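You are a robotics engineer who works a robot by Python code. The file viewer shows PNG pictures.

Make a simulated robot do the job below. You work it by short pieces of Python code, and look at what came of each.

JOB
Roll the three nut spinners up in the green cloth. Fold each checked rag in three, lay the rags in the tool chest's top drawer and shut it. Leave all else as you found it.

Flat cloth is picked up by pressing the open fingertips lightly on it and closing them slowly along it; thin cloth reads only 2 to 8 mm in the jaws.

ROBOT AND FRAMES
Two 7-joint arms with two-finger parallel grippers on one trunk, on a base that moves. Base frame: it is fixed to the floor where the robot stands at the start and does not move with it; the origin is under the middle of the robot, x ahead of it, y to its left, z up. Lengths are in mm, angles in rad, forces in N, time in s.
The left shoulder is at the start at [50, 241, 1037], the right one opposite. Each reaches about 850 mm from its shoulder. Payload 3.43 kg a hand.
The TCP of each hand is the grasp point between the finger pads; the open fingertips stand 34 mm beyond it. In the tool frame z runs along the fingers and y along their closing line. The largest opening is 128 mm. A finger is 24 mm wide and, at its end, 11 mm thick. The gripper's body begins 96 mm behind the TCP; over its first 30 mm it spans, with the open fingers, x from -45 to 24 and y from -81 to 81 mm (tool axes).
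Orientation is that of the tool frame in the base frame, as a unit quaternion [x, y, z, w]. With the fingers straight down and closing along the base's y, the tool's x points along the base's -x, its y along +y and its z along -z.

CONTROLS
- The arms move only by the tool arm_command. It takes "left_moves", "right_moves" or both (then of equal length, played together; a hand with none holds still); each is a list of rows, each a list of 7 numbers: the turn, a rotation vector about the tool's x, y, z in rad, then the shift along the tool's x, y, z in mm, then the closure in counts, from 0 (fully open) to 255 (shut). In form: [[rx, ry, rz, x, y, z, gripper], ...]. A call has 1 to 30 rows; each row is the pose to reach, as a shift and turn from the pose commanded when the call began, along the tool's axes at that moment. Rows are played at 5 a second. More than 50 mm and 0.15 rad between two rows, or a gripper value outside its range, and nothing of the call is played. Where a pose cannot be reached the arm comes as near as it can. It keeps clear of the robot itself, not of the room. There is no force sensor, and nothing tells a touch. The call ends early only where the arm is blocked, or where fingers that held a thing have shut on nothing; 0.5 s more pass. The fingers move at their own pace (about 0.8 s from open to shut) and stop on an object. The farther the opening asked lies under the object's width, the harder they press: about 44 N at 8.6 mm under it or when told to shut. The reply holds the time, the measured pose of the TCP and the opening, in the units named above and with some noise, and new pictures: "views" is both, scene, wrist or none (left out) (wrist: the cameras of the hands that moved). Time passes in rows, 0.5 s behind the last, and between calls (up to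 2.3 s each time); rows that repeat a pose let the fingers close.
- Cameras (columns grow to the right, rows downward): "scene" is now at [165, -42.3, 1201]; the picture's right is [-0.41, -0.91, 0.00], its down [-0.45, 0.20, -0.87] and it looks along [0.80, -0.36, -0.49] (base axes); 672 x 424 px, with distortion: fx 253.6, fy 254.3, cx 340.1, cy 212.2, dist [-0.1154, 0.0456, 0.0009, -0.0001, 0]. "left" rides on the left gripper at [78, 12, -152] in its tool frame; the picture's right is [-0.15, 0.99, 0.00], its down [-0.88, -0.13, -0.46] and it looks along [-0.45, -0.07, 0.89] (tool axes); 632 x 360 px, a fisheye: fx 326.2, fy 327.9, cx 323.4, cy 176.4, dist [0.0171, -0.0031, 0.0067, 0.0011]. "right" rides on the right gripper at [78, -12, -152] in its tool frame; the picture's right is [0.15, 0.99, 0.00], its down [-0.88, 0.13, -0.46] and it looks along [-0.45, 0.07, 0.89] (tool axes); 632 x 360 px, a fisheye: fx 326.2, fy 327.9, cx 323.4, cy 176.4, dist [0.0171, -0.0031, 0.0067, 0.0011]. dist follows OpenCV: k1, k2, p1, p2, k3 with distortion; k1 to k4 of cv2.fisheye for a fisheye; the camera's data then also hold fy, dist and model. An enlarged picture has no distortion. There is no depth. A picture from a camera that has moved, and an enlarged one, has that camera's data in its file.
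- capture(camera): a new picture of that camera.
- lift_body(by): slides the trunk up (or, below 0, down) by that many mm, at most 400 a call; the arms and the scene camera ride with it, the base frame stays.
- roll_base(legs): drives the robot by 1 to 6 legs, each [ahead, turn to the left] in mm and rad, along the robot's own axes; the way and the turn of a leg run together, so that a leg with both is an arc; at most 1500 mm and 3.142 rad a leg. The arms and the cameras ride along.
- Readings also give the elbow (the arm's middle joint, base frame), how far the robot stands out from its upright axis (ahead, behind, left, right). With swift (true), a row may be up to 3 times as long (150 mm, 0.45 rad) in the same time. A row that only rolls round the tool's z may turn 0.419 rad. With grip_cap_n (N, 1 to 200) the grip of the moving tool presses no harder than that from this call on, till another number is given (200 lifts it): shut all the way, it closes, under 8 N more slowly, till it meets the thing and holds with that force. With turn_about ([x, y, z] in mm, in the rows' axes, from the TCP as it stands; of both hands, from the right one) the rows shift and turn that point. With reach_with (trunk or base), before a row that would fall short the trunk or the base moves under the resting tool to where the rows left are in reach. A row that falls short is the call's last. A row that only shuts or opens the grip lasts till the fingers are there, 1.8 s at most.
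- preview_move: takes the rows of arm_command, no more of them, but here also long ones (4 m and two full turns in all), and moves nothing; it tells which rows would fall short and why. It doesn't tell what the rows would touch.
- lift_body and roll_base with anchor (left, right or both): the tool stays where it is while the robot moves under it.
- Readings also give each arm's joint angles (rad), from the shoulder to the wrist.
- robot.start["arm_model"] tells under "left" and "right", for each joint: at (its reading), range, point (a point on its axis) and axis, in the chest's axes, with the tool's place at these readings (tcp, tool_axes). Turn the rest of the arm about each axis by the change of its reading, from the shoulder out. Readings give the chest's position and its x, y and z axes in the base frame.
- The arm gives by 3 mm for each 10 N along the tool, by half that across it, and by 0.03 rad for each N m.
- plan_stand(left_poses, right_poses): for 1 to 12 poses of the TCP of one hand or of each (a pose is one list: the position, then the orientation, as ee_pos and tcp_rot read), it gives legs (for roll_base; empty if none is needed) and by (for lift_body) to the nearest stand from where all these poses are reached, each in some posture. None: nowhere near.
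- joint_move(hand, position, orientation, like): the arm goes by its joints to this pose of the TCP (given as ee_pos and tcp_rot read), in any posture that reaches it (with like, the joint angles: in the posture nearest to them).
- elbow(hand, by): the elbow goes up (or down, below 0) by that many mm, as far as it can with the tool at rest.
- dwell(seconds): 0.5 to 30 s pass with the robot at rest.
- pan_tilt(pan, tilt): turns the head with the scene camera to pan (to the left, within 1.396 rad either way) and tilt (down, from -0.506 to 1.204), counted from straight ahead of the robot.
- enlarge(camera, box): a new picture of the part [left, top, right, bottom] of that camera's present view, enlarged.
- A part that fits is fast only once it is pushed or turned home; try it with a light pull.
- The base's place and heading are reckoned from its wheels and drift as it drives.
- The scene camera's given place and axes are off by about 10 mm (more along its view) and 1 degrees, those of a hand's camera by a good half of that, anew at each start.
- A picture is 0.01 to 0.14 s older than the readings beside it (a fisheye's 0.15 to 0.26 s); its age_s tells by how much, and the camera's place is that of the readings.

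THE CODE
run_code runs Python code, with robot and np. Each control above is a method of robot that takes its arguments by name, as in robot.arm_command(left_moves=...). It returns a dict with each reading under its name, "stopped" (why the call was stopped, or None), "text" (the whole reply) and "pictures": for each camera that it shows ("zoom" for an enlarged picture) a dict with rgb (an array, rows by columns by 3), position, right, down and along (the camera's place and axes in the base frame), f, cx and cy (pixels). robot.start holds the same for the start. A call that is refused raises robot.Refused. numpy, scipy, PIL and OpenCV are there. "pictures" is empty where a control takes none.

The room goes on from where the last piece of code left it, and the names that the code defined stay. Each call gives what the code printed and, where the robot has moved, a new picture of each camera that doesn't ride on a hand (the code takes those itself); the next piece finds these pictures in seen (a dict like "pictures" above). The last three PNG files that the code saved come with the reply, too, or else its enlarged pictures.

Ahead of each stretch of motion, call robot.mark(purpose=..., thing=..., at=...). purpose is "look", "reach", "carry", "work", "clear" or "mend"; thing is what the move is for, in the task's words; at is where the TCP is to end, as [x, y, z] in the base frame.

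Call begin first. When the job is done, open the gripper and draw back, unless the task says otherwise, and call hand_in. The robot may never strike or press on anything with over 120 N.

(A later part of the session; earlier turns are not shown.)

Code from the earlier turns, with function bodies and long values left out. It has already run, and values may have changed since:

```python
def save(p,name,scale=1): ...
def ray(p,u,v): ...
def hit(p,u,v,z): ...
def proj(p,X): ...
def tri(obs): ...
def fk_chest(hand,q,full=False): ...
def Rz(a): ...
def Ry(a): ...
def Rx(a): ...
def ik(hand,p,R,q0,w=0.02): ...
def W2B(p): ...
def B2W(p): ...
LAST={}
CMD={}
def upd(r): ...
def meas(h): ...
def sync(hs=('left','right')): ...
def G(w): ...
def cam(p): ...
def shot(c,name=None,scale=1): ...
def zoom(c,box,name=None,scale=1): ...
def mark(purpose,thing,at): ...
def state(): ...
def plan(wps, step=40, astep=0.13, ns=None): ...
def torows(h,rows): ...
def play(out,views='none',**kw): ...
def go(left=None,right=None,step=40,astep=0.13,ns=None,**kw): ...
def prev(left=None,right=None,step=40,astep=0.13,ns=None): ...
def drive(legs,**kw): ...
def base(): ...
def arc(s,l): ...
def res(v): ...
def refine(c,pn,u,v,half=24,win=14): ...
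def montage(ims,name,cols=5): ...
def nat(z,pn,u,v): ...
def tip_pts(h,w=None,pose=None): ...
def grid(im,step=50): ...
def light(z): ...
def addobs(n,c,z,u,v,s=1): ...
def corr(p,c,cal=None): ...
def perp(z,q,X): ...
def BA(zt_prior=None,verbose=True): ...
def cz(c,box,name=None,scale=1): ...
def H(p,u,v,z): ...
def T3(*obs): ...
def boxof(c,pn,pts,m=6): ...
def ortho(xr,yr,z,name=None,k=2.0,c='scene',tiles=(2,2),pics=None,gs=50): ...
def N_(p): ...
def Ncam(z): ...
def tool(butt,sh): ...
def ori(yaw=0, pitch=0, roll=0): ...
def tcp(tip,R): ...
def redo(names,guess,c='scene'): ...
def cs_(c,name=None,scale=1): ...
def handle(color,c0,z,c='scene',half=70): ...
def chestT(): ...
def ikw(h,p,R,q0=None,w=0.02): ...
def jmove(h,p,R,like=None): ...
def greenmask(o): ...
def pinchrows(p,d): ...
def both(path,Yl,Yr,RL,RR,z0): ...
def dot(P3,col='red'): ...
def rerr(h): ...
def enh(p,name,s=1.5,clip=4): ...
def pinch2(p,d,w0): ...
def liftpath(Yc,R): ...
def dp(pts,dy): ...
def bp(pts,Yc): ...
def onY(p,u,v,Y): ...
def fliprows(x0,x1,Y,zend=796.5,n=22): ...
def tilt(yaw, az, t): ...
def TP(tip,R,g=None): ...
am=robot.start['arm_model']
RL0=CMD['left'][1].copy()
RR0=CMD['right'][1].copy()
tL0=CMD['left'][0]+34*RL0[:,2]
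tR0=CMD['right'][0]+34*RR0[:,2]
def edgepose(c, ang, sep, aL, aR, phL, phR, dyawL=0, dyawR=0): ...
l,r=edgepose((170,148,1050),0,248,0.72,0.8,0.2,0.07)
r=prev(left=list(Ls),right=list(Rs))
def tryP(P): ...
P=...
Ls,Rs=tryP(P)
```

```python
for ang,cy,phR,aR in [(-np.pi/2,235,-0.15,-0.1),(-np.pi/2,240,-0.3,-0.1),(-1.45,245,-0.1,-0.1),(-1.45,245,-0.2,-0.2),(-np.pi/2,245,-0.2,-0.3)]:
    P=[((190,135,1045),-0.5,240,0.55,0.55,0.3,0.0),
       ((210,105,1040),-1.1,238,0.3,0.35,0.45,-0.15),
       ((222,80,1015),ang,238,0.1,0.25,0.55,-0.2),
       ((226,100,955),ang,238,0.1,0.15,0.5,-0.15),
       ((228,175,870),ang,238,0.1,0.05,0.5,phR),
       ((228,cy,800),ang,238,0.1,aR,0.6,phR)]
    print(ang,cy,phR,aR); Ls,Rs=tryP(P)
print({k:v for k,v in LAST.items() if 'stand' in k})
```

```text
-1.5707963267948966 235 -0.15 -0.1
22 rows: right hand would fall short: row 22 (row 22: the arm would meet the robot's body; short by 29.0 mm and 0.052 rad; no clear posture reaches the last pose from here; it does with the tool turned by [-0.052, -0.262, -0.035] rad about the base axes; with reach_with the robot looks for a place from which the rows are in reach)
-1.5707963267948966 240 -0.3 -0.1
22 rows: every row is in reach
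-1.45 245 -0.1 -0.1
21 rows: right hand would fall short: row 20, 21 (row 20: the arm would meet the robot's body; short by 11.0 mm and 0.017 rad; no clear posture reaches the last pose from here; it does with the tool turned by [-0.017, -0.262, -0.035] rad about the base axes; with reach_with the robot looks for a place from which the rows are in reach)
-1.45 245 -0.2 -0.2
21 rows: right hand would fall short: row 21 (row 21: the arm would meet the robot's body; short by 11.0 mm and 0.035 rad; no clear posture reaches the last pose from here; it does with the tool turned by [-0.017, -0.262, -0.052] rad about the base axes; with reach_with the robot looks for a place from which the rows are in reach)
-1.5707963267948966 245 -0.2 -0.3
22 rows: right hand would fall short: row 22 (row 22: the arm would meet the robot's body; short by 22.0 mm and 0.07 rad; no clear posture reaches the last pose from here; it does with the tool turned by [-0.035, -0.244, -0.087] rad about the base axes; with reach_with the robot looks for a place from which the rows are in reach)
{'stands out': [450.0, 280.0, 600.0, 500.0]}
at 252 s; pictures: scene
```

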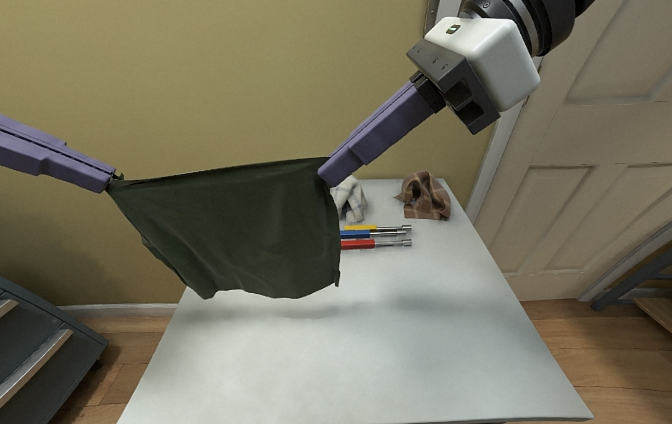

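```python
P=[((190,135,1045),-0.5,241,0.55,0.55,0.3,0.0),
   ((210,105,1042),-1.1,240,0.3,0.35,0.45,-0.15),
   ((218,82,1036),-1.52,240,0.1,0.25,0.6,-0.3)]
Ls,Rs=zip(*[edgepose(*p) for p in P])
r=prev(left=list(Ls),right=list(Rs),step=30,astep=0.11)
if 'every row' in r['text']:
    mark('carry','green cloth',Ls[-1][0])
    r=go(left=list(Ls),right=list(Rs),step=30,astep=0.11)
    state()
```

```text
16 rows: every row is in reach
NOTE ["left joints allow a turn about the tool's z of: [3.84, -2.443]", "right joints allow a turn about the tool's z of: [1.745, -4.887]"]
left [ 339.69  106.9  1063.9 ] cmd-d [-0.58 -0.44 -0.02] rot err 0.005 w 1.5 q [1.986, 0.386, -1.625, 0.822, -0.78, 1.669, 0.696] elb [  97.  349. 1155.]
right [  90.07   66.12 1066.6 ] cmd-d [-0.17  0.36 -0.87] rot err 0.005 w 1.5 q [2.677, 0.269, -1.813, 1.861, -0.712, 1.103, 1.515] elb [ -33. -295. 1306.]
robot [-221.75    7.77] hd -0.004 chest [-223.66    9.68 1036.8 ] t 255.8 stopped None
at 256 s; pictures: scene
```

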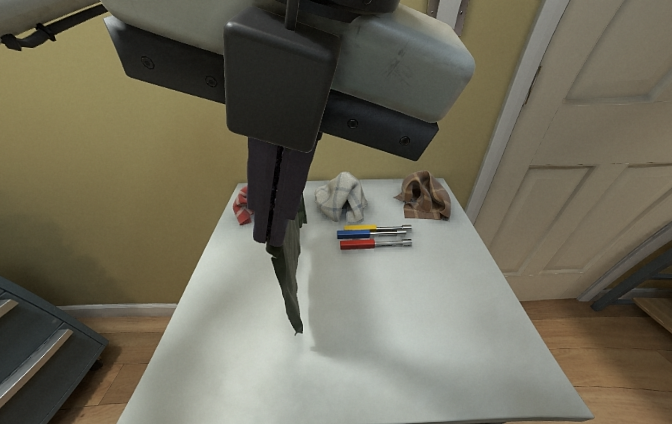

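```python
z=cz('scene',[220,180,380,360],'z0',1.4)
l=cs_('left','l0',1.5); r=cs_('right','r0',1.5)
```

```text
at 257 s; pictures: z0.png, l0.png, r0.png
```

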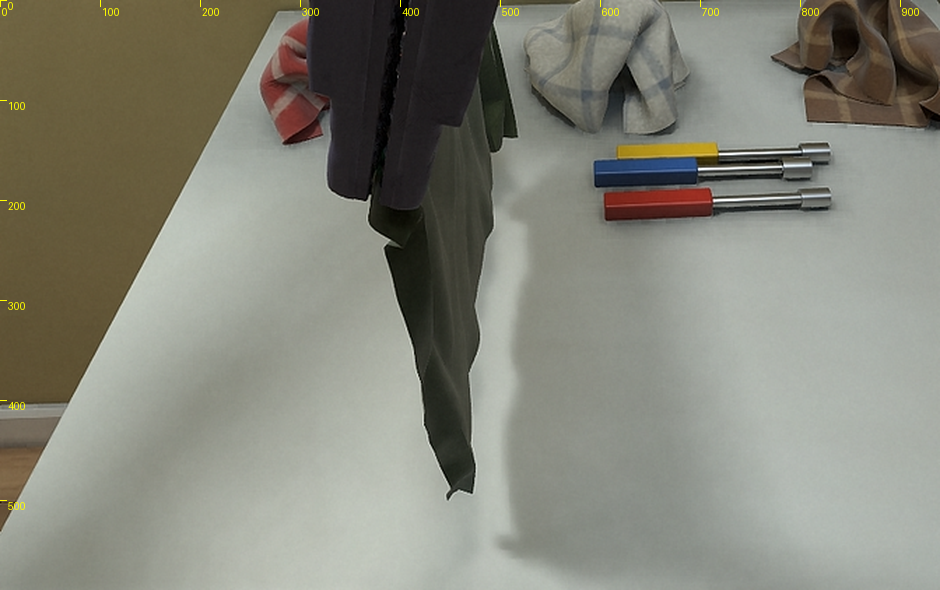

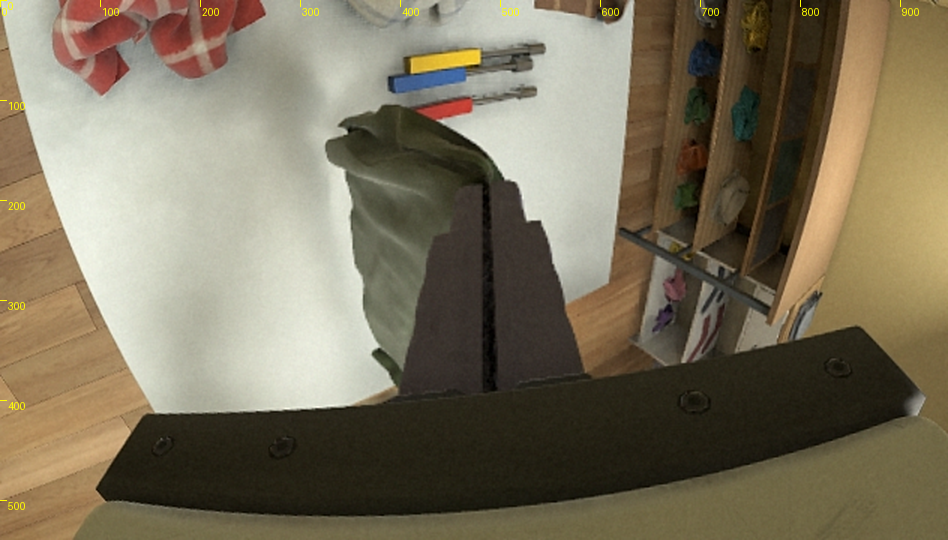

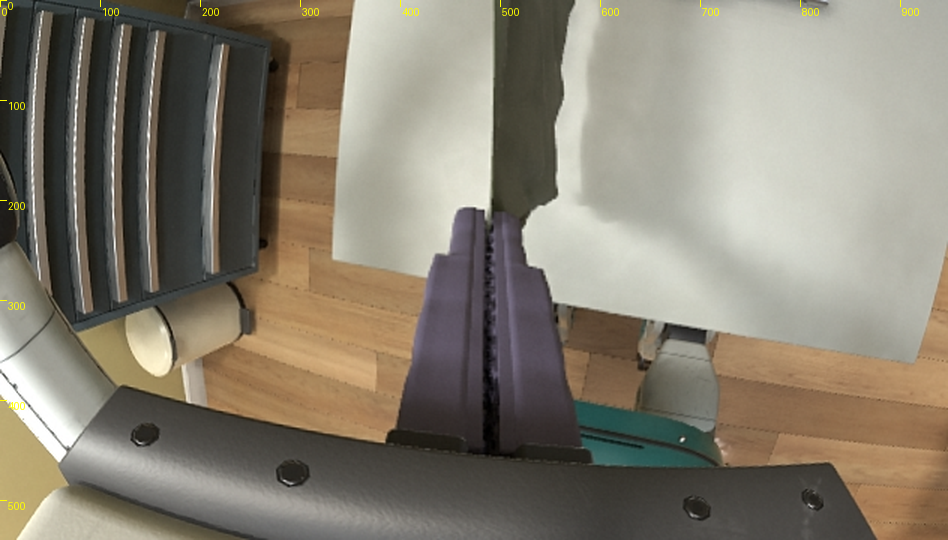

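```python
P=[((220,52,1026),-1.52,240,0.1,0.25,0.6,-0.3),
   ((220,66,1002),-1.52,240,0.1,0.22,0.6,-0.25),
   ((220,115,948),-1.52,240,0.1,0.15,0.6,-0.2),
   ((220,188,870),-1.52,240,0.1,0.05,0.6,-0.25),
   ((220,256,802),-1.52,240,0.1,-0.05,0.7,-0.36)]
Ls,Rs=zip(*[edgepose(*p) for p in P])
ns=[3,2,3,4,4]
r=prev(left=list(Ls),right=list(Rs),ns=ns)
if 'every row' in r['text']:
    mark('carry','green cloth',Ls[-1][0])
    r=go(left=list(Ls),right=list(Rs),ns=ns)
    state()
```

```text
16 rows: every row is in reach
NOTE ["left joints allow a turn about the tool's z of: [3.142, -3.142]", "right joints allow a turn about the tool's z of: [1.396, -4.538]"]
left [341.48 283.95 828.1 ] cmd-d [-0.65 -0.08  0.23] rot err 0.010 w 1.5 q [1.559, 0.785, -1.667, 0.916, -0.803, 1.496, 0.169] elb [  60.  456. 1033.]
right [102.6  237.65 833.3 ] cmd-d [ 0.14 -0.4  -0.48] rot err 0.006 w 1.5 q [1.794, -0.234, -1.724, 1.435, -1.272, 1.045, 1.646] elb [ 116. -141. 1100.]
robot [-221.75    7.77] hd -0.004 chest [-223.66    9.68 1037.4 ] t 261.7 stopped None
at 262 s; pictures: scene
```

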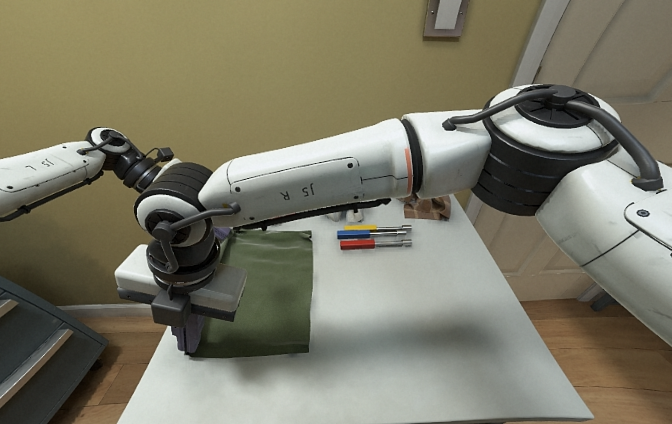

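```python
o=ortho((40,420),(-20,330),781,'o0',k=2.2)
l=cs_('left','l0',1.5); r=cs_('right','r0',1.5)
```

```text
at 262 s; pictures: o0.png, l0.png, r0.png
```

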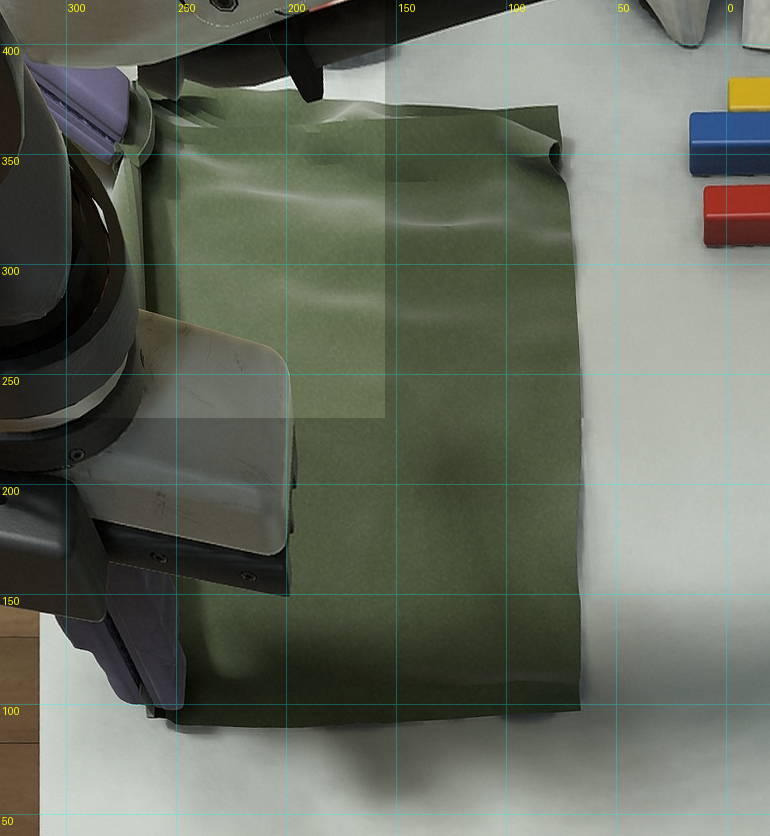

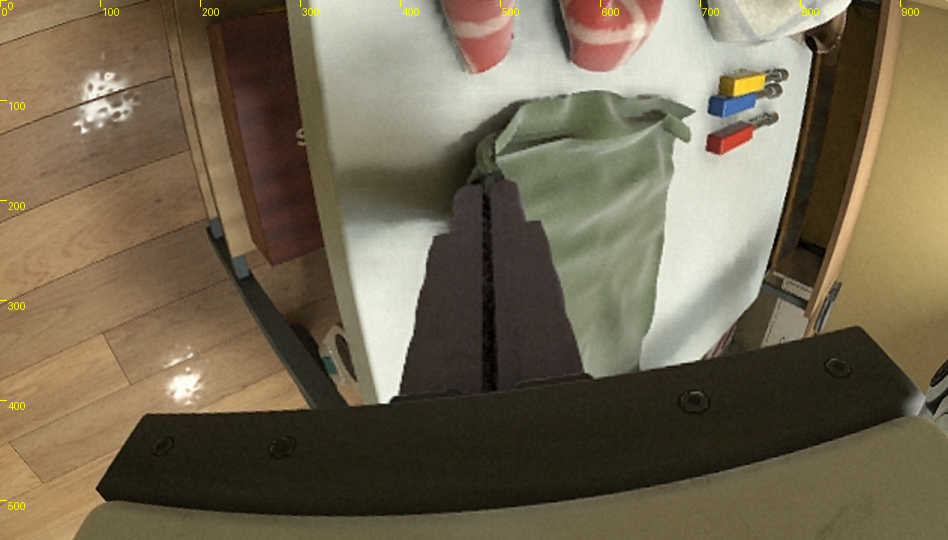

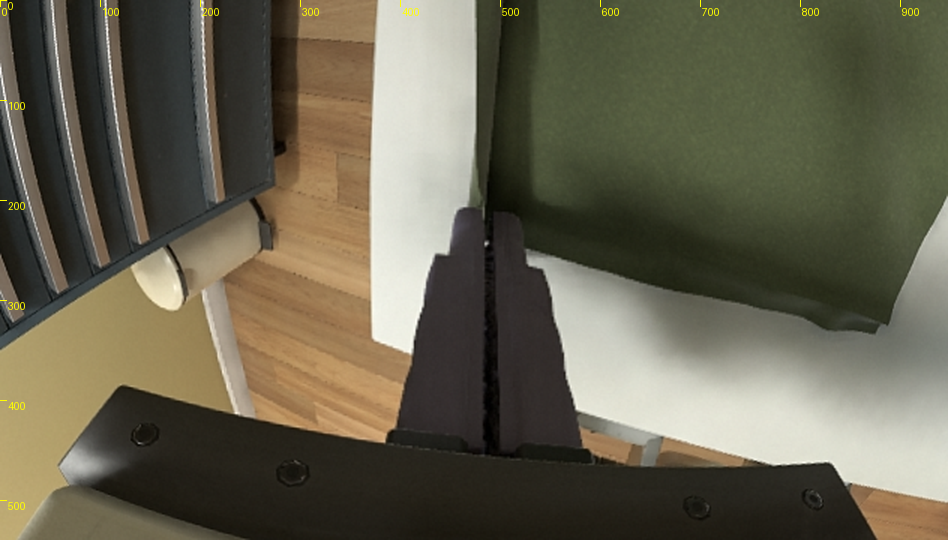

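```python
pl,Rl,_=CMD['left']; pr,Rr,_=CMD['right']
tl=pl+34*Rl[:,2]; tr=pr+34*Rr[:,2]
RG=ori(-np.pi/2)
RLp=ori(np.pi/2,-0.2)
Lw=[TP(tl+[2,8,-4],Rl,255), TP(tl+[4,14,-6],Rl,G(34)), TP(tl+[4,14,-6],Rl,G(34)), TP(tl+[8,45,30],Rl,G(34)), TP((350,320,900),Rz(-0.8)@Ry(0)@tilt(3.28,-np.pi/2,0.4),G(26)), TP((350,300,900),RLp,G(26))]
Rw=[TP(tr,Rr,G(40)), TP(tr,Rr,G(40)), TP(tr+[0,-2,14],Rr,G(40)), TP(tr+[5,-14,60],Rr,G(40)), TP((220,90,890),tilt(-2.4,np.pi/2,0.15),G(70)), TP((334,-47,850),RG,G(95))]
ns=[2,2,1,2,None,None]
r=prev(left=Lw,right=Rw,ns=ns)
if 'every row' in r['text']:
    mark('clear','green cloth',Rw[3][0])
    r=go(left=Lw[:4],right=Rw[:4],ns=ns[:4])
    mark('reach','nut spinners',Rw[-1][0])
    r=go(left=Lw[4:],right=Rw[4:])
    state()
```

```text
22 rows: left hand would fall short: row 11, 12, 13, 14, 15, 16 (row 11: joint 6 at its end (1 is at the shoulder); short by 11.0 mm and 0.105 rad; another posture of the arm reaches the last pose; with reach_with the robot looks for a place from which the rows are in reach)
at 262 s; pictures: scene
```

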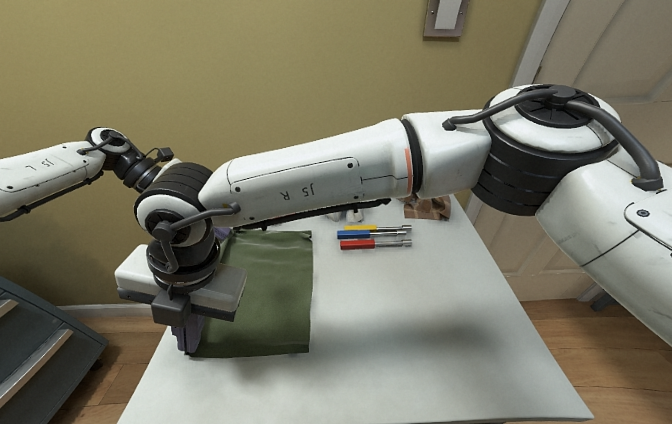

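```python
Lw[4]=TP((345,380,880),tilt(2.5,-np.pi/2,0.45),G(26)); Lw[5]=TP((335,420,900),RLp,G(26))
r=prev(left=Lw,right=Rw,ns=ns)
if 'every row' in r['text']:
    mark('clear','green cloth',Rw[3][0])
    r=go(left=Lw[:4],right=Rw[:4],ns=ns[:4])
    mark('reach','nut spinners',Rw[-1][0])
    r=go(left=Lw[4:],right=Rw[4:])
    state()
```

```text
22 rows: every row is in reach
NOTE ["left joints allow a turn about the tool's z of: [3.142, -2.967]", "right joints allow a turn about the tool's z of: [1.571, -4.538]"]
NOTE ["left joints allow a turn about the tool's z of: [1.396, -4.538]", "right joints allow a turn about the tool's z of: [3.665, -2.269]"]
left [334.79 426.73 933.2 ] cmd-d [-0.21 -0.03 -0.12] rot err 0.006 w 25.5 q [1.88, 0.836, -1.709, 0.883, -1.265, 1.758, -1.491] elb [  40.  467. 1102.]
right [333.95 -46.93 884.  ] cmd-d [-0.05  0.07  0.  ] rot err 0.006 w 94.6 q [1.766, 0.169, -1.637, 1.052, -1.386, 1.642, -0.693] elb [ 129. -264. 1096.]
robot [-221.75    7.77] hd -0.004 chest [-223.68    9.88 1037.1 ] t 267.0 stopped None
at 267 s; pictures: scene
```

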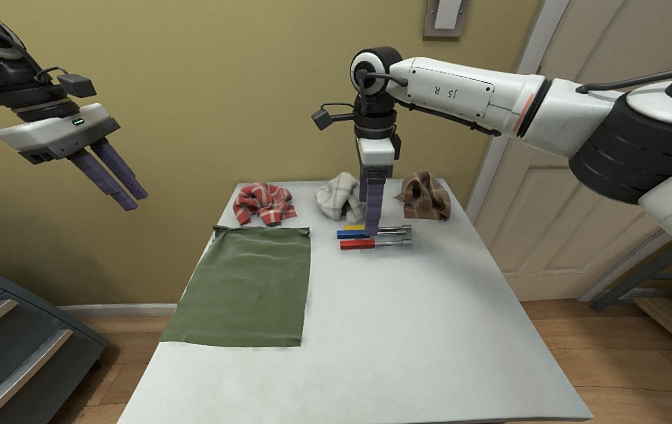

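```python
o=ortho((70,430),(30,340),781,'o0',k=2.6)
z=cz('scene',[200,210,330,260],'z0',1.6)
o=ortho((280,420),(-190,50),787,'o1',k=3.5,c='right',tiles=(1,1),gs=20)
```

```text
at 267 s; pictures: o0.png, z0.png, o1.png
```

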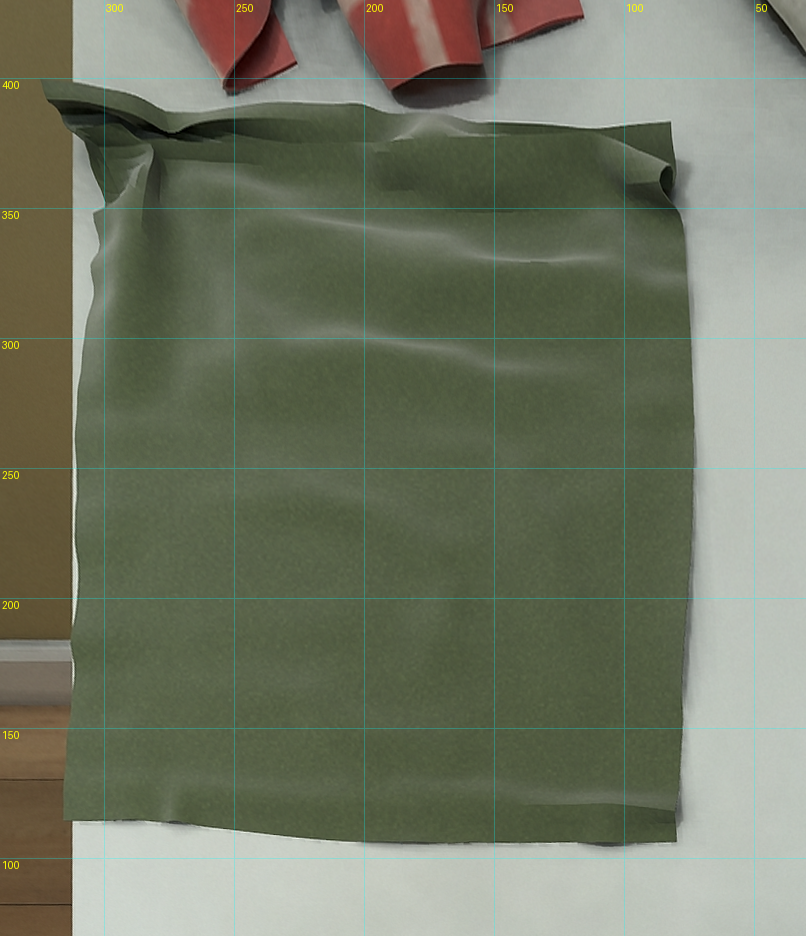

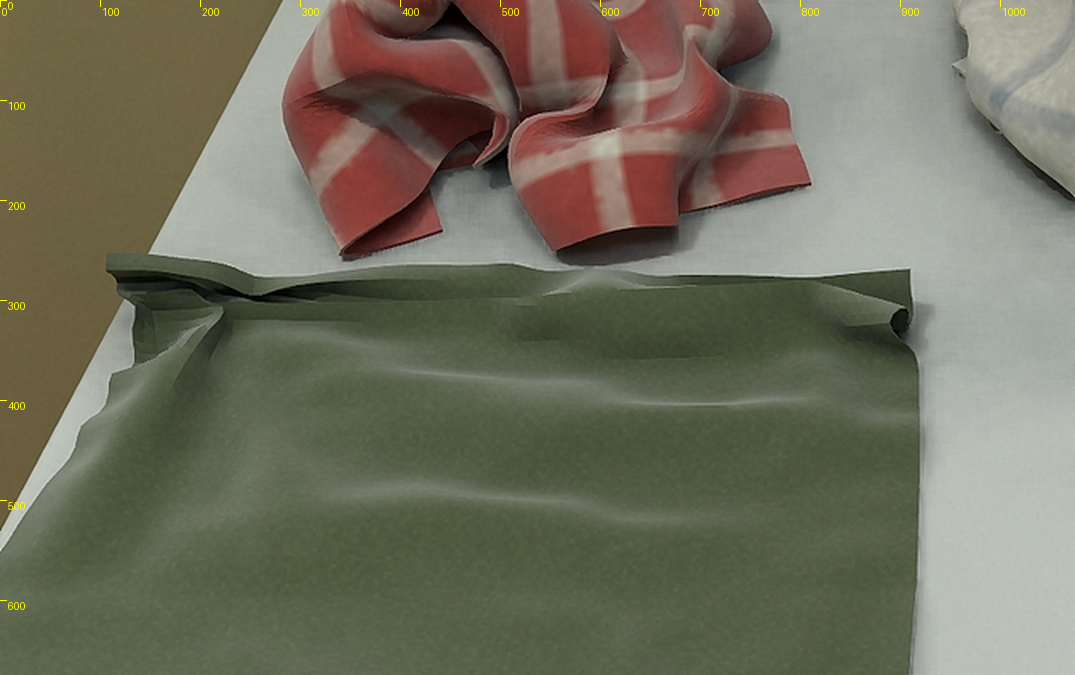

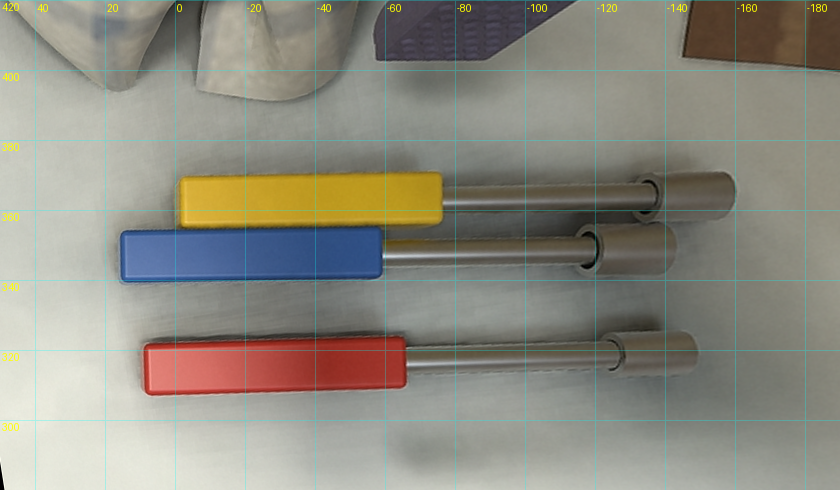

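```python
for pit,rol in [(-0.2,0),(-0.3,0),(-0.4,0)]:
    R=ori(-np.pi/2,pit,rol)
    print(pit,end=' '); prev(right=[TP((339,-47,784),R),TP((320,60,830),R),TP((286,220,825),R),TP((286,220,787),R)])
for pit,rol in [(-0.25,0),(-0.35,0),(-0.2,0.1),(-0.2,-0.1)]:
    R=ori(-np.pi/2,pit,rol)
    print(pit,rol,np.round(R[:,2],2),end=' '); prev(right=[TP((368,100,830),R),TP((368,100,783),R)])
```

```text
-0.2 12 rows: right hand would fall short: row 9, 10, 11, 12 (row 9: the arm would meet the robot's body; short by 5.0 mm and 0.0 rad; no clear posture reaches the last pose from here; it does with the base 100.0 mm ahead and 0.0 to the left; it does with the tool turned by [-0.192, -0.157, -0.035] rad about the base axes; with reach_with the robot looks for a place from which the rows are in reach)
-0.3 13 rows: right hand would fall short: row 12, 13 (row 12: the arm would meet the robot's body; short by 15.0 mm and 0.0 rad; no clear posture reaches the last pose from here; it does with the base 100.0 mm ahead and 0.0 to the left; it does with the tool turned by [-0.035, -0.262, 0.0] rad about the base axes; with reach_with the robot looks for a place from which the rows are in reach)
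-0.4 14 rows: every row is in reach
-0.25 0 [-0.    0.25 -0.97] 7 rows: every row is in reach
-0.35 0 [-0.    0.34 -0.94] 7 rows: every row is in reach
-0.2 0.1 [ 0.1   0.2  -0.98] 7 rows: every row is in reach
-0.2 -0.1 [-0.1   0.2  -0.98] 7 rows: right hand would fall short: row 3, 4, 5, 6, 7 (row 3: the arm would meet the robot's body; short by 16.0 mm and 0.017 rad; no clear posture reaches the last pose from here; it does with the base 100.0 mm ahead and 0.0 to the left; it does with the tool turned by [-0.384, -0.332, -0.105] rad about the base axes; with reach_with the robot looks for a place from which the rows are in reach)
at 267 s; pictures: scene
```

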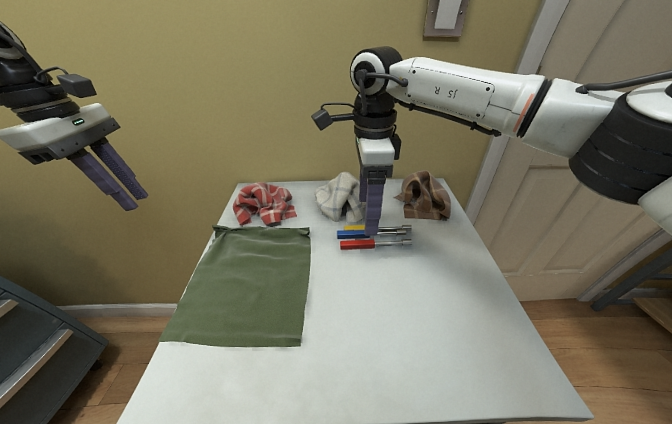

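```python
RP=ori(-np.pi/2-0.01,-0.4)
Rw=[TP((339.5,-44,812),RP,G(84)),TP((339.5,-43,784.8),RP,G(84))]
r=prev(right=Rw,ns=[4,2])
if 'every row' in r['text']:
    mark('reach','nut spinners',Rw[-1][0])
    r=go(right=Rw+[(None,None,G(66)),(None,None,G(54)),(None,None,G(44)),(None,None,255)],ns=[4,2,1,1,1,1])
    state()
    z=cz('right',[200,60,450,260],'z0',1.3)
```

```text
6 rows: every row is in reach
NOTE ["right joints allow a turn about the tool's z of: [4.189, -2.094]"]
left [334.91 426.54 933.3 ] cmd-d [-0.09 -0.21 -0.02] rot err 0.003 w 25.5 q [1.88, 0.833, -1.709, 0.88, -1.265, 1.759, -1.489] elb [  41.  467. 1102.]
right [339.53 -56.   815.7 ] cmd-d [ 0.16  0.24 -0.42] rot err 0.003 w 43.7 q [1.532, 0.447, -1.518, 1.244, -1.333, 1.307, -0.799] elb [ 114. -348. 1027.]
robot [-221.75    7.77] hd -0.004 chest [-223.67    9.78 1037.1 ] t 274.7 stopped None
at 275 s; pictures: scene, z0.png
```

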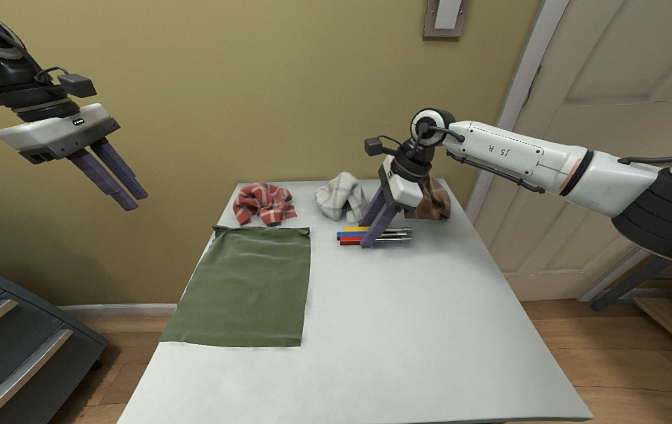

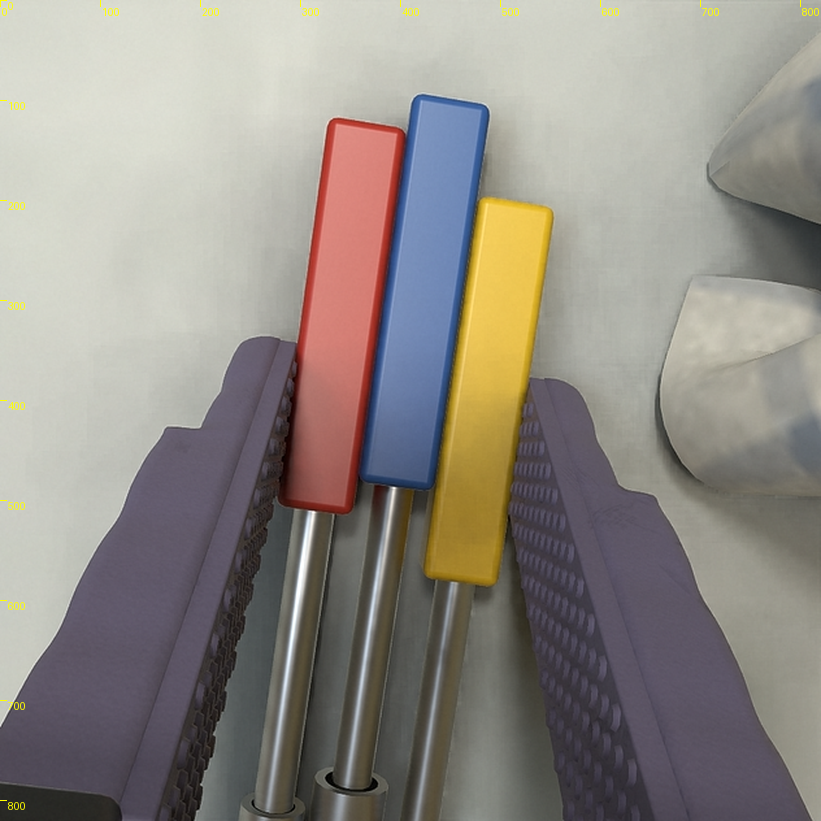

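```python
RP2=ori(-np.pi/2,-0.4)
Rw=[TP((336,-30,812),RP),TP((310,90,828),RP2),TP((284,205,815),RP2),TP((283,220,797),RP2),TP((283,220,787.5),RP2)]
ns=[2,3,3,2,2]
r=prev(right=Rw,ns=ns)
if 'every row' in r['text']:
    mark('carry','nut spinners',Rw[-1][0])
    r=go(right=Rw,ns=ns)
    state()
    z=cz('right',[150,0,500,300],'z0',1.3)
```

```text
12 rows: every row is in reach
NOTE ["right joints allow a turn about the tool's z of: [3.665, -2.443]"]
left [335.01 426.55 933.2 ] cmd-d [ 0.01 -0.2  -0.12] rot err 0.003 w 25.5 q [1.881, 0.833, -1.709, 0.878, -1.265, 1.761, -1.491] elb [  41.  467. 1102.]
right [282.84 207.23 818.  ] cmd-d [-0.16  0.47 -0.82] rot err 0.005 w 43.7 q [1.569, -0.237, -1.571, 0.843, -1.377, 1.218, -0.522] elb [ 123. -139. 1036.]
robot [-221.75    7.77] hd -0.004 chest [-223.47    9.8  1036.  ] t 279.9 stopped None
at 280 s; pictures: scene, z0.png
```

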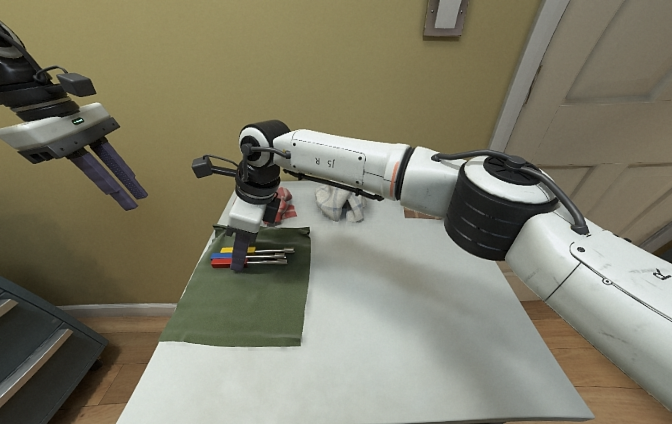

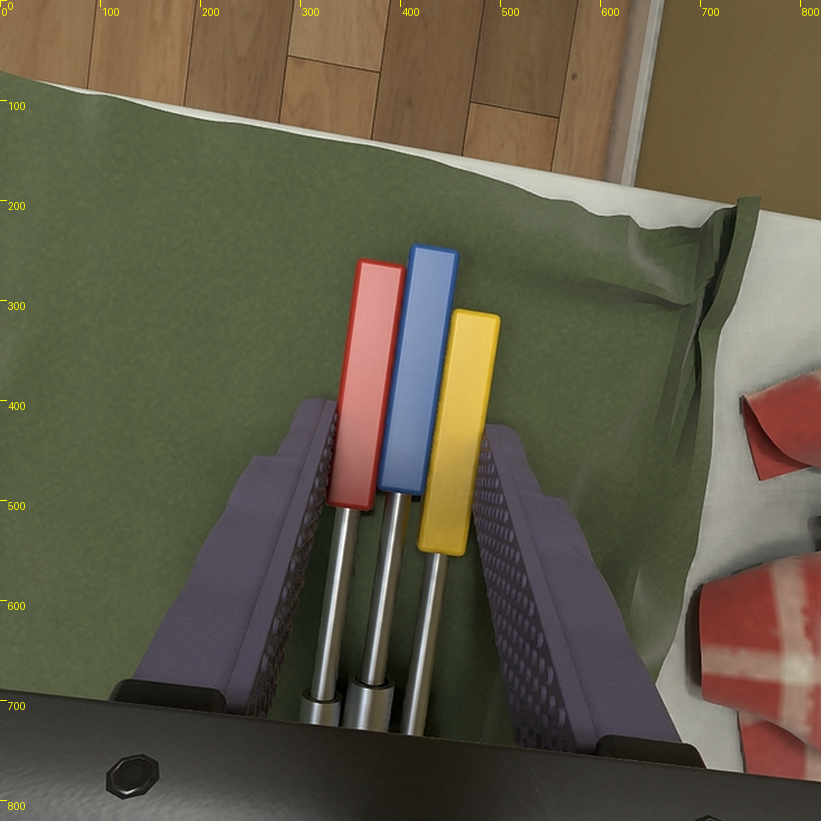

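```python
RRp=ori(-np.pi/2,-0.27)
Rw=[(None,None,G(56)),(None,None,G(56)),TP((283,210,818),RP2,G(56)),TP((330,140,835),ori(-np.pi/2,-0.33),G(40)),TP((366,102,822),RRp,G(30))]
Lw=[(None,None,None),(None,None,None),TP((338,410,893),RLp),TP((355,345,860),RLp,G(30)),TP((368,285,826),RLp,G(30))]
ns=[1,1,2,3,3]
r=prev(left=Lw,right=Rw,ns=ns)
if 'every row' in r['text']:
    mark('clear','nut spinners',Rw[2][0])
    r=go(right=Rw[:3],ns=ns[:3])
    mark('reach','green cloth',Rw[-1][0])
    r=go(left=Lw[3:],right=Rw[3:],ns=[4,3])
    state()
```

```text
10 rows: every row is in reach
NOTE ["right joints allow a turn about the tool's z of: [3.665, -2.443]"]
NOTE ["left joints allow a turn about the tool's z of: [1.745, -4.363]", "right joints allow a turn about the tool's z of: [3.84, -2.094]"]
left [367.01 291.75 859.2 ] cmd-d [-0.99 -0.01 -0.12] rot err 0.003 w 28.5 q [1.744, 0.667, -1.721, 1.035, -1.246, 1.531, -1.21] elb [  79.  426. 1078.]
right [364.79  92.74 854.2 ] cmd-d [-1.21 -0.19 -0.57] rot err 0.006 w 29.6 q [1.646, -0.197, -1.548, 0.517, -1.335, 1.459, -0.866] elb [ 126. -152. 1060.]
robot [-221.75    7.77] hd -0.004 chest [-223.77    9.77 1037.1 ] t 286.0 stopped None
at 286 s; pictures: scene
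```

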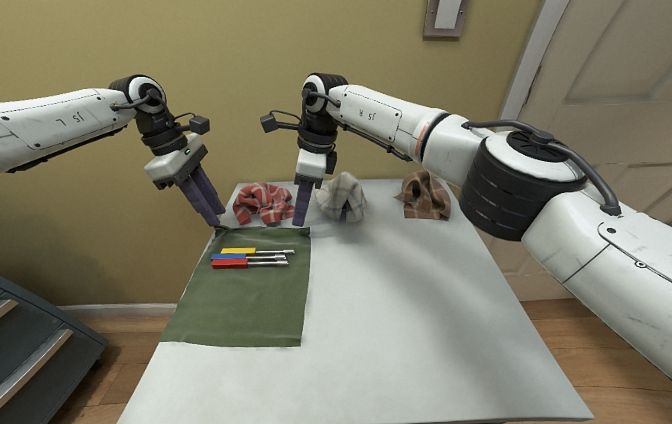

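```python
zl=cz('left',[180,20,470,280],'zl',1.3)
zr=cz('right',[180,20,470,280],'zr',1.3)
zs=cz('scene',[195,195,335,283],'z0',1.6)
```

```text
at 286 s; pictures: zl.png, zr.png, z0.png
```

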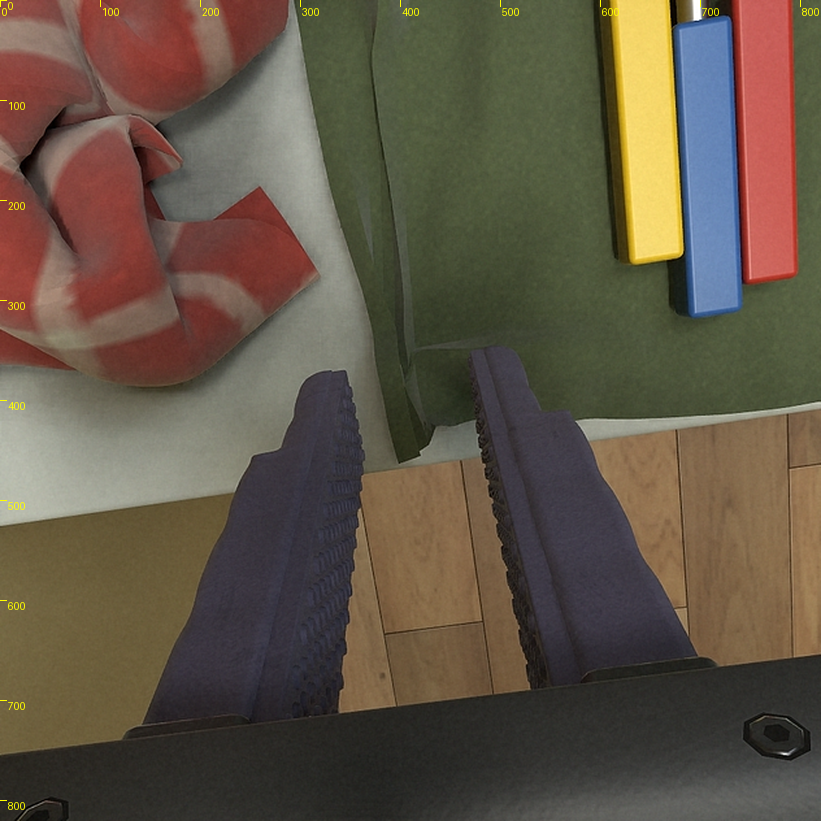

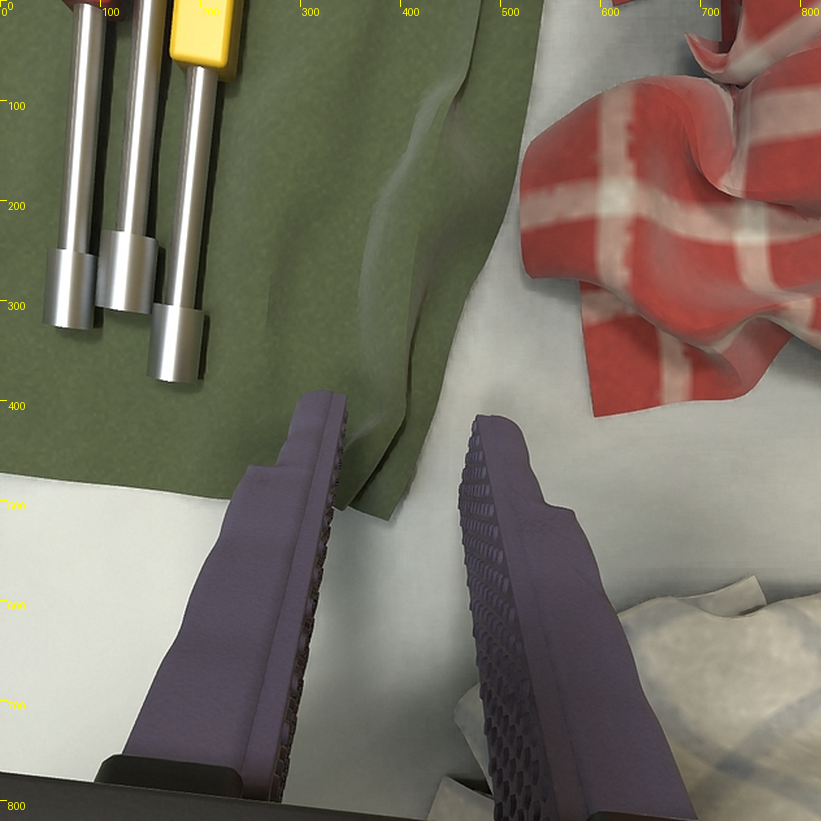

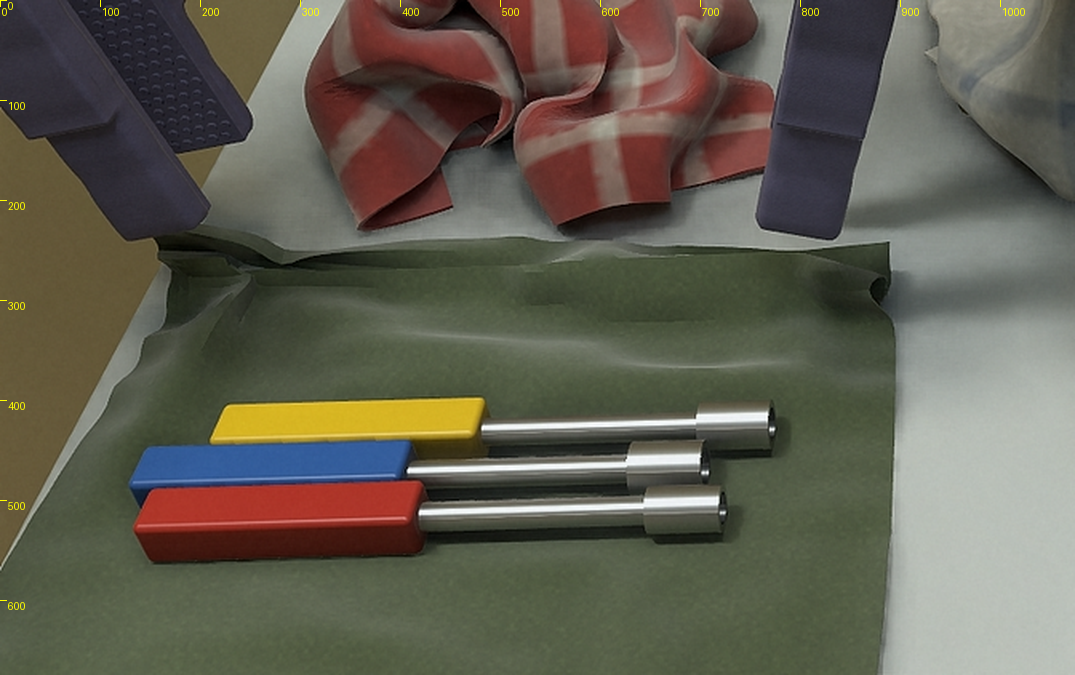

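```python
print('right corner',T3((zr,388,520),(zs,888,243)))
print('right ridge end',T3((zr,345,510),(zs,884,278)))
for u,v in[(388,520),(430,420),(445,360),(405,400),(410,340),(345,450),(365,300)]:
    print('r',(u,v),np.round(H(zr,u,v,783),1),np.round(H(zr,u,v,793),1))
for u,v in[(400,462),(378,380),(370,300),(412,350),(408,290),(435,425),(470,345)]:
    print('l',(u,v),np.round(H(zl,u,v,783),1),np.round(H(zl,u,v,795),1))
print('left junction',T3((zl,412,350),(zs,248,270)))
for nm,pic,u,v in[('blue butt',zl,713,315),('red butt',zl,770,280),('yel butt',zl,658,262),('yel sock',zr,175,380),('red sock',zr,68,327)]:
    print(nm,np.round(H(pic,u,v,794),1))
```

```text
right corner (array([365.03,  79.15, 796.95]), [0.3, 0.3])
right ridge end (array([352.69,  79.71, 793.92]), [0.2, 0.2])
r (388, 520) [365.6  76.1 783. ] [365.1  78.5 793. ]
r (430, 420) [373.3 107.4 783. ] [372.5 108.5 793. ]
r (445, 360) [374.8 125.1 783. ] [373.9 125.4 793. ]
r (405, 400) [365.2 112.1 783. ] [364.7 112.9 793. ]
r (410, 340) [364.1 129.1 783. ] [363.6 129.2 793. ]
r (345, 450) [350.1  95.1 783. ] [350.3  96.7 793. ]
r (365, 300) [349.9 138.1 783. ] [350.  137.8 793. ]
l (400, 462) [376.5 309.6 783. ] [375.6 306.6 795. ]
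l (378, 380) [379.1 283.9 783. ] [378.1 282.2 795. ]
l (370, 300) [377.7 260.8 783. ] [376.7 260.3 795. ]
l (412, 350) [367.9 276.7 783. ] [367.4 275.4 795. ]
l (408, 290) [366.5 259.7 783. ] [366.1 259.2 795. ]
l (435, 425) [364.4 299.7 783. ] [364.1 297.3 795. ]
l (470, 345) [350.9 277.7 783. ] [351.3 276.4 795. ]
left junction (array([367.22, 276.49, 790.86]), [0.8, 0.8])
blue butt [284.9 278.3 794. ]
red butt [269.6 271.3 794. ]
yel butt [298.8 262.1 794. ]
yel sock [302.3 109.1 794. ]
red sock [273.1 118.8 794. ]
at 286 s; pictures: none, as the robot has not moved
```

```python
Lw=[TP((371.5,287,800),RLp,G(27)),TP((371.5,287,785),RLp,G(27)),TP((369,287,785),RLp,G(16)),TP((366,287,785),RLp,255),(None,None,255)]
Rw=[TP((361.5,96,800),RRp,G(29)),TP((361.5,96,785.6),RRp,G(29)),TP((358.5,96,785.6),RRp,G(17)),TP((355,96,785.6),RRp,255),(None,None,255)]
ns=[2,2,1,1,1]
r=prev(left=Lw,right=Rw,ns=ns)
if 'every row' in r['text']:
    mark('reach','green cloth',Rw[1][0])
    r=go(left=Lw,right=Rw,ns=ns)
    state()
    zl=cz('left',[180,20,470,280],'zl',1.1)
    zr=cz('right',[180,20,470,280],'zr',1.1)
```

```text
7 rows: every row is in reach
NOTE ["left joints allow a turn about the tool's z of: [1.745, -4.363]", "right joints allow a turn about the tool's z of: [3.84, -2.094]"]
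left [365.62 293.51 818.5 ] cmd-d [-0.38 -0.24  0.18] rot err 0.004 w 1.9 q [1.674, 0.684, -1.728, 1.063, -1.267, 1.456, -1.216] elb [  79.  431. 1060.]
right [354.32  87.12 817.9 ] cmd-d [-0.68  0.19 -0.47] rot err 0.005 w 1.9 q [1.588, -0.105, -1.578, 0.707, -1.365, 1.381, -0.78] elb [ 132. -179. 1042.]
robot [-221.75    7.77] hd -0.004 chest [-223.66    9.68 1037.  ] t 287.5 stopped None
at 288 s; pictures: scene, zl.png, zr.png
```

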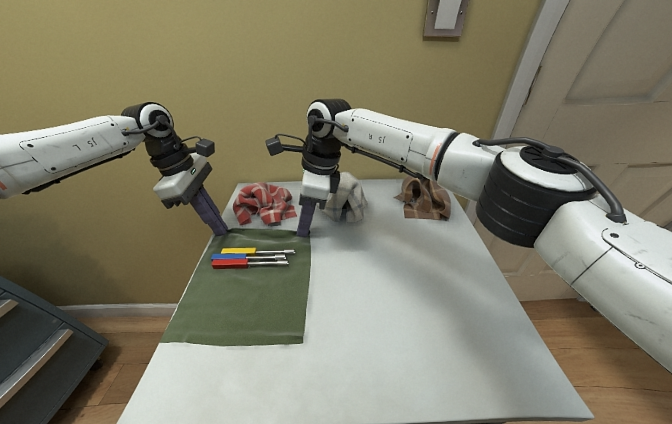

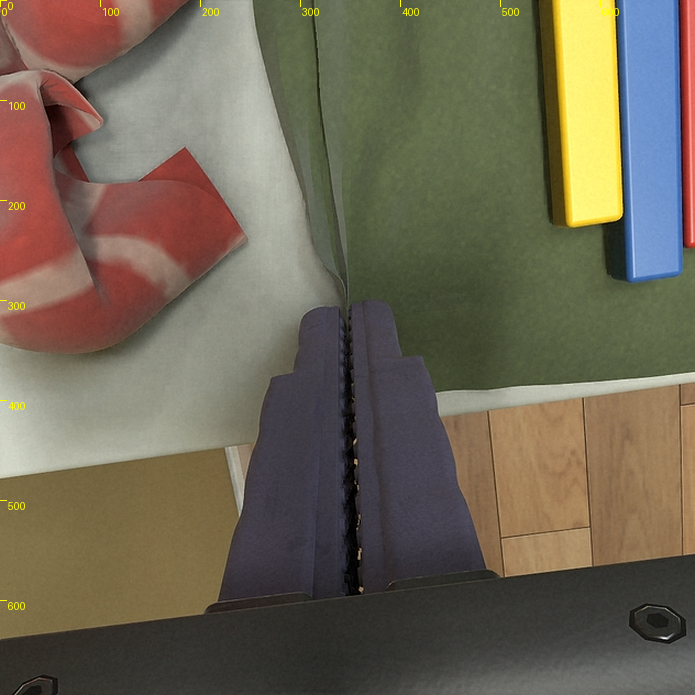

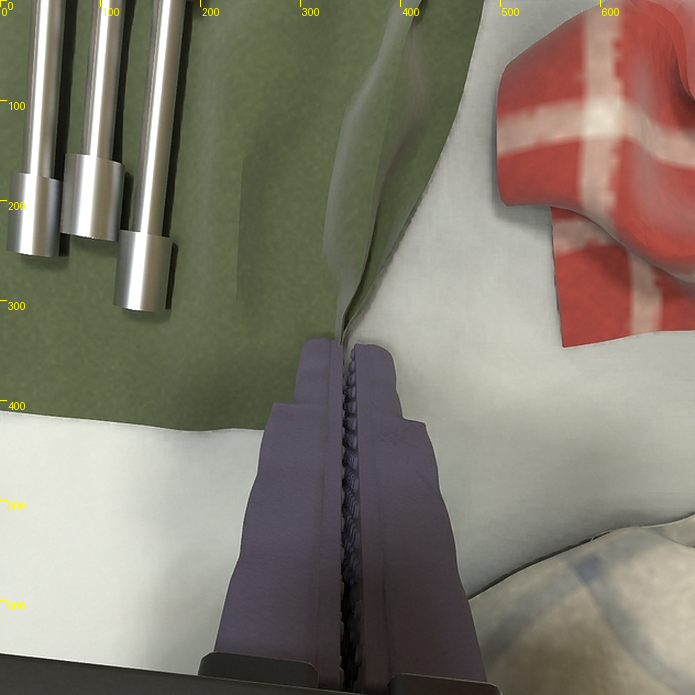

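```python
for nm,pic,u,v in[('yel butt far corner',zl,568,224),('blue butt',zl,655,279),('yel sock far',zr,166,308),('red sock near',zr,8,253)]:
    print(nm,np.round(H(pic,u,v,795),1))
o=ortho((90,400),(50,330),795,'o0',k=2.6)
```

```text
yel butt far corner [305.6 262.7 795. ]
blue butt [284.1 280.  795. ]
yel sock far [304.9 111.6 795. ]
red sock near [263.6 119.6 795. ]
at 288 s; pictures: o0.png
```

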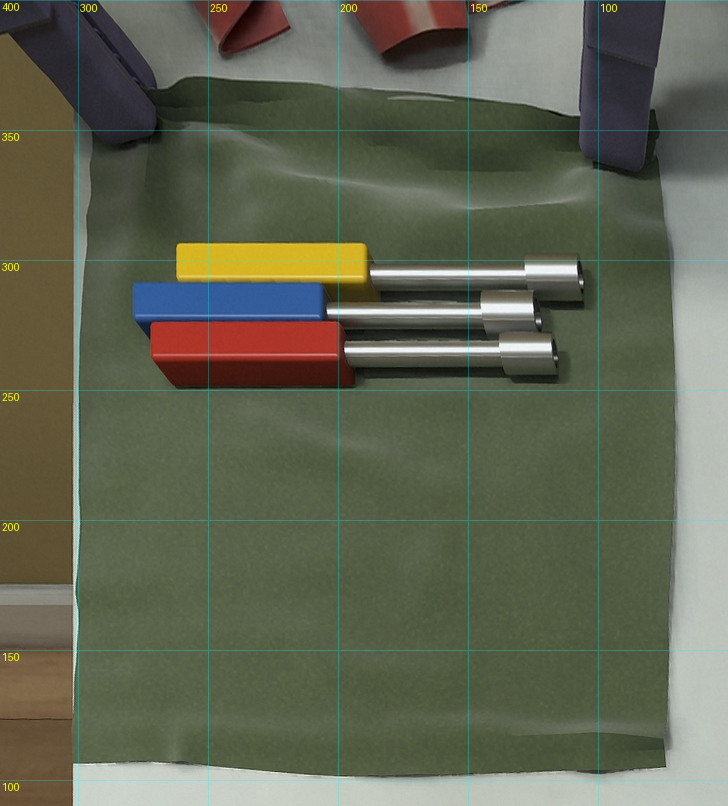

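```python
aR=[(346,805,0.0),(329,822,0.1),(307,828,0.2),(290,824,0.3),(278,812,0.4),(273,803,0.45)]
aL=[(356,810,0.0),(335,831,0.1),(307,839,0.2),(284,832,0.3),(268,817,0.4),(262,803,0.45)]
Rw=[TP((x,96,z),Ry(-a)@RRp) for x,z,a in aR]; Lw=[TP((x,287,z),Ry(-a)@RLp) for x,z,a in aL]
print(np.round(Rw[-1][1][:,2],2),np.round(Lw[-1][1][:,2],2))
ns=[2,2,1,1,1,2]
r=prev(left=Lw,right=Rw,ns=ns)
if 'every row' in r['text']:
    mark('work','green cloth',Rw[-1][0])
    r=go(left=Lw,right=Rw,ns=ns)
    state()
    zl=cz('left',[180,0,470,280],'zl',1.1)
    zr=cz('right',[180,0,470,280],'zr',1.1)
```

```text
[ 0.42  0.27 -0.87] [ 0.43 -0.2  -0.88]
9 rows: every row is in reach
NOTE ["left joints allow a turn about the tool's z of: [2.269, -3.665]", "right joints allow a turn about the tool's z of: [3.665, -3.142]"]
left [247.53 293.93 833.2 ] cmd-d [0.03 0.18 0.2 ] rot err 0.008 w 1.9 q [1.794, 1.302, -1.801, 2.117, -1.717, 1.077, -0.754] elb [ -73.  544. 1054.]
right [258.96  86.6  832.2 ] cmd-d [ 0.21 -0.34 -0.31] rot err 0.003 w 1.9 q [1.773, 0.187, -1.782, 1.758, -1.878, 1.098, 0.058] elb [ 129. -270. 1094.]
robot [-221.75    7.77] hd -0.004 chest [-223.46    9.7  1036.2 ] t 289.8 stopped None
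at 290 s; pictures: scene, zl.png, zr.png
```

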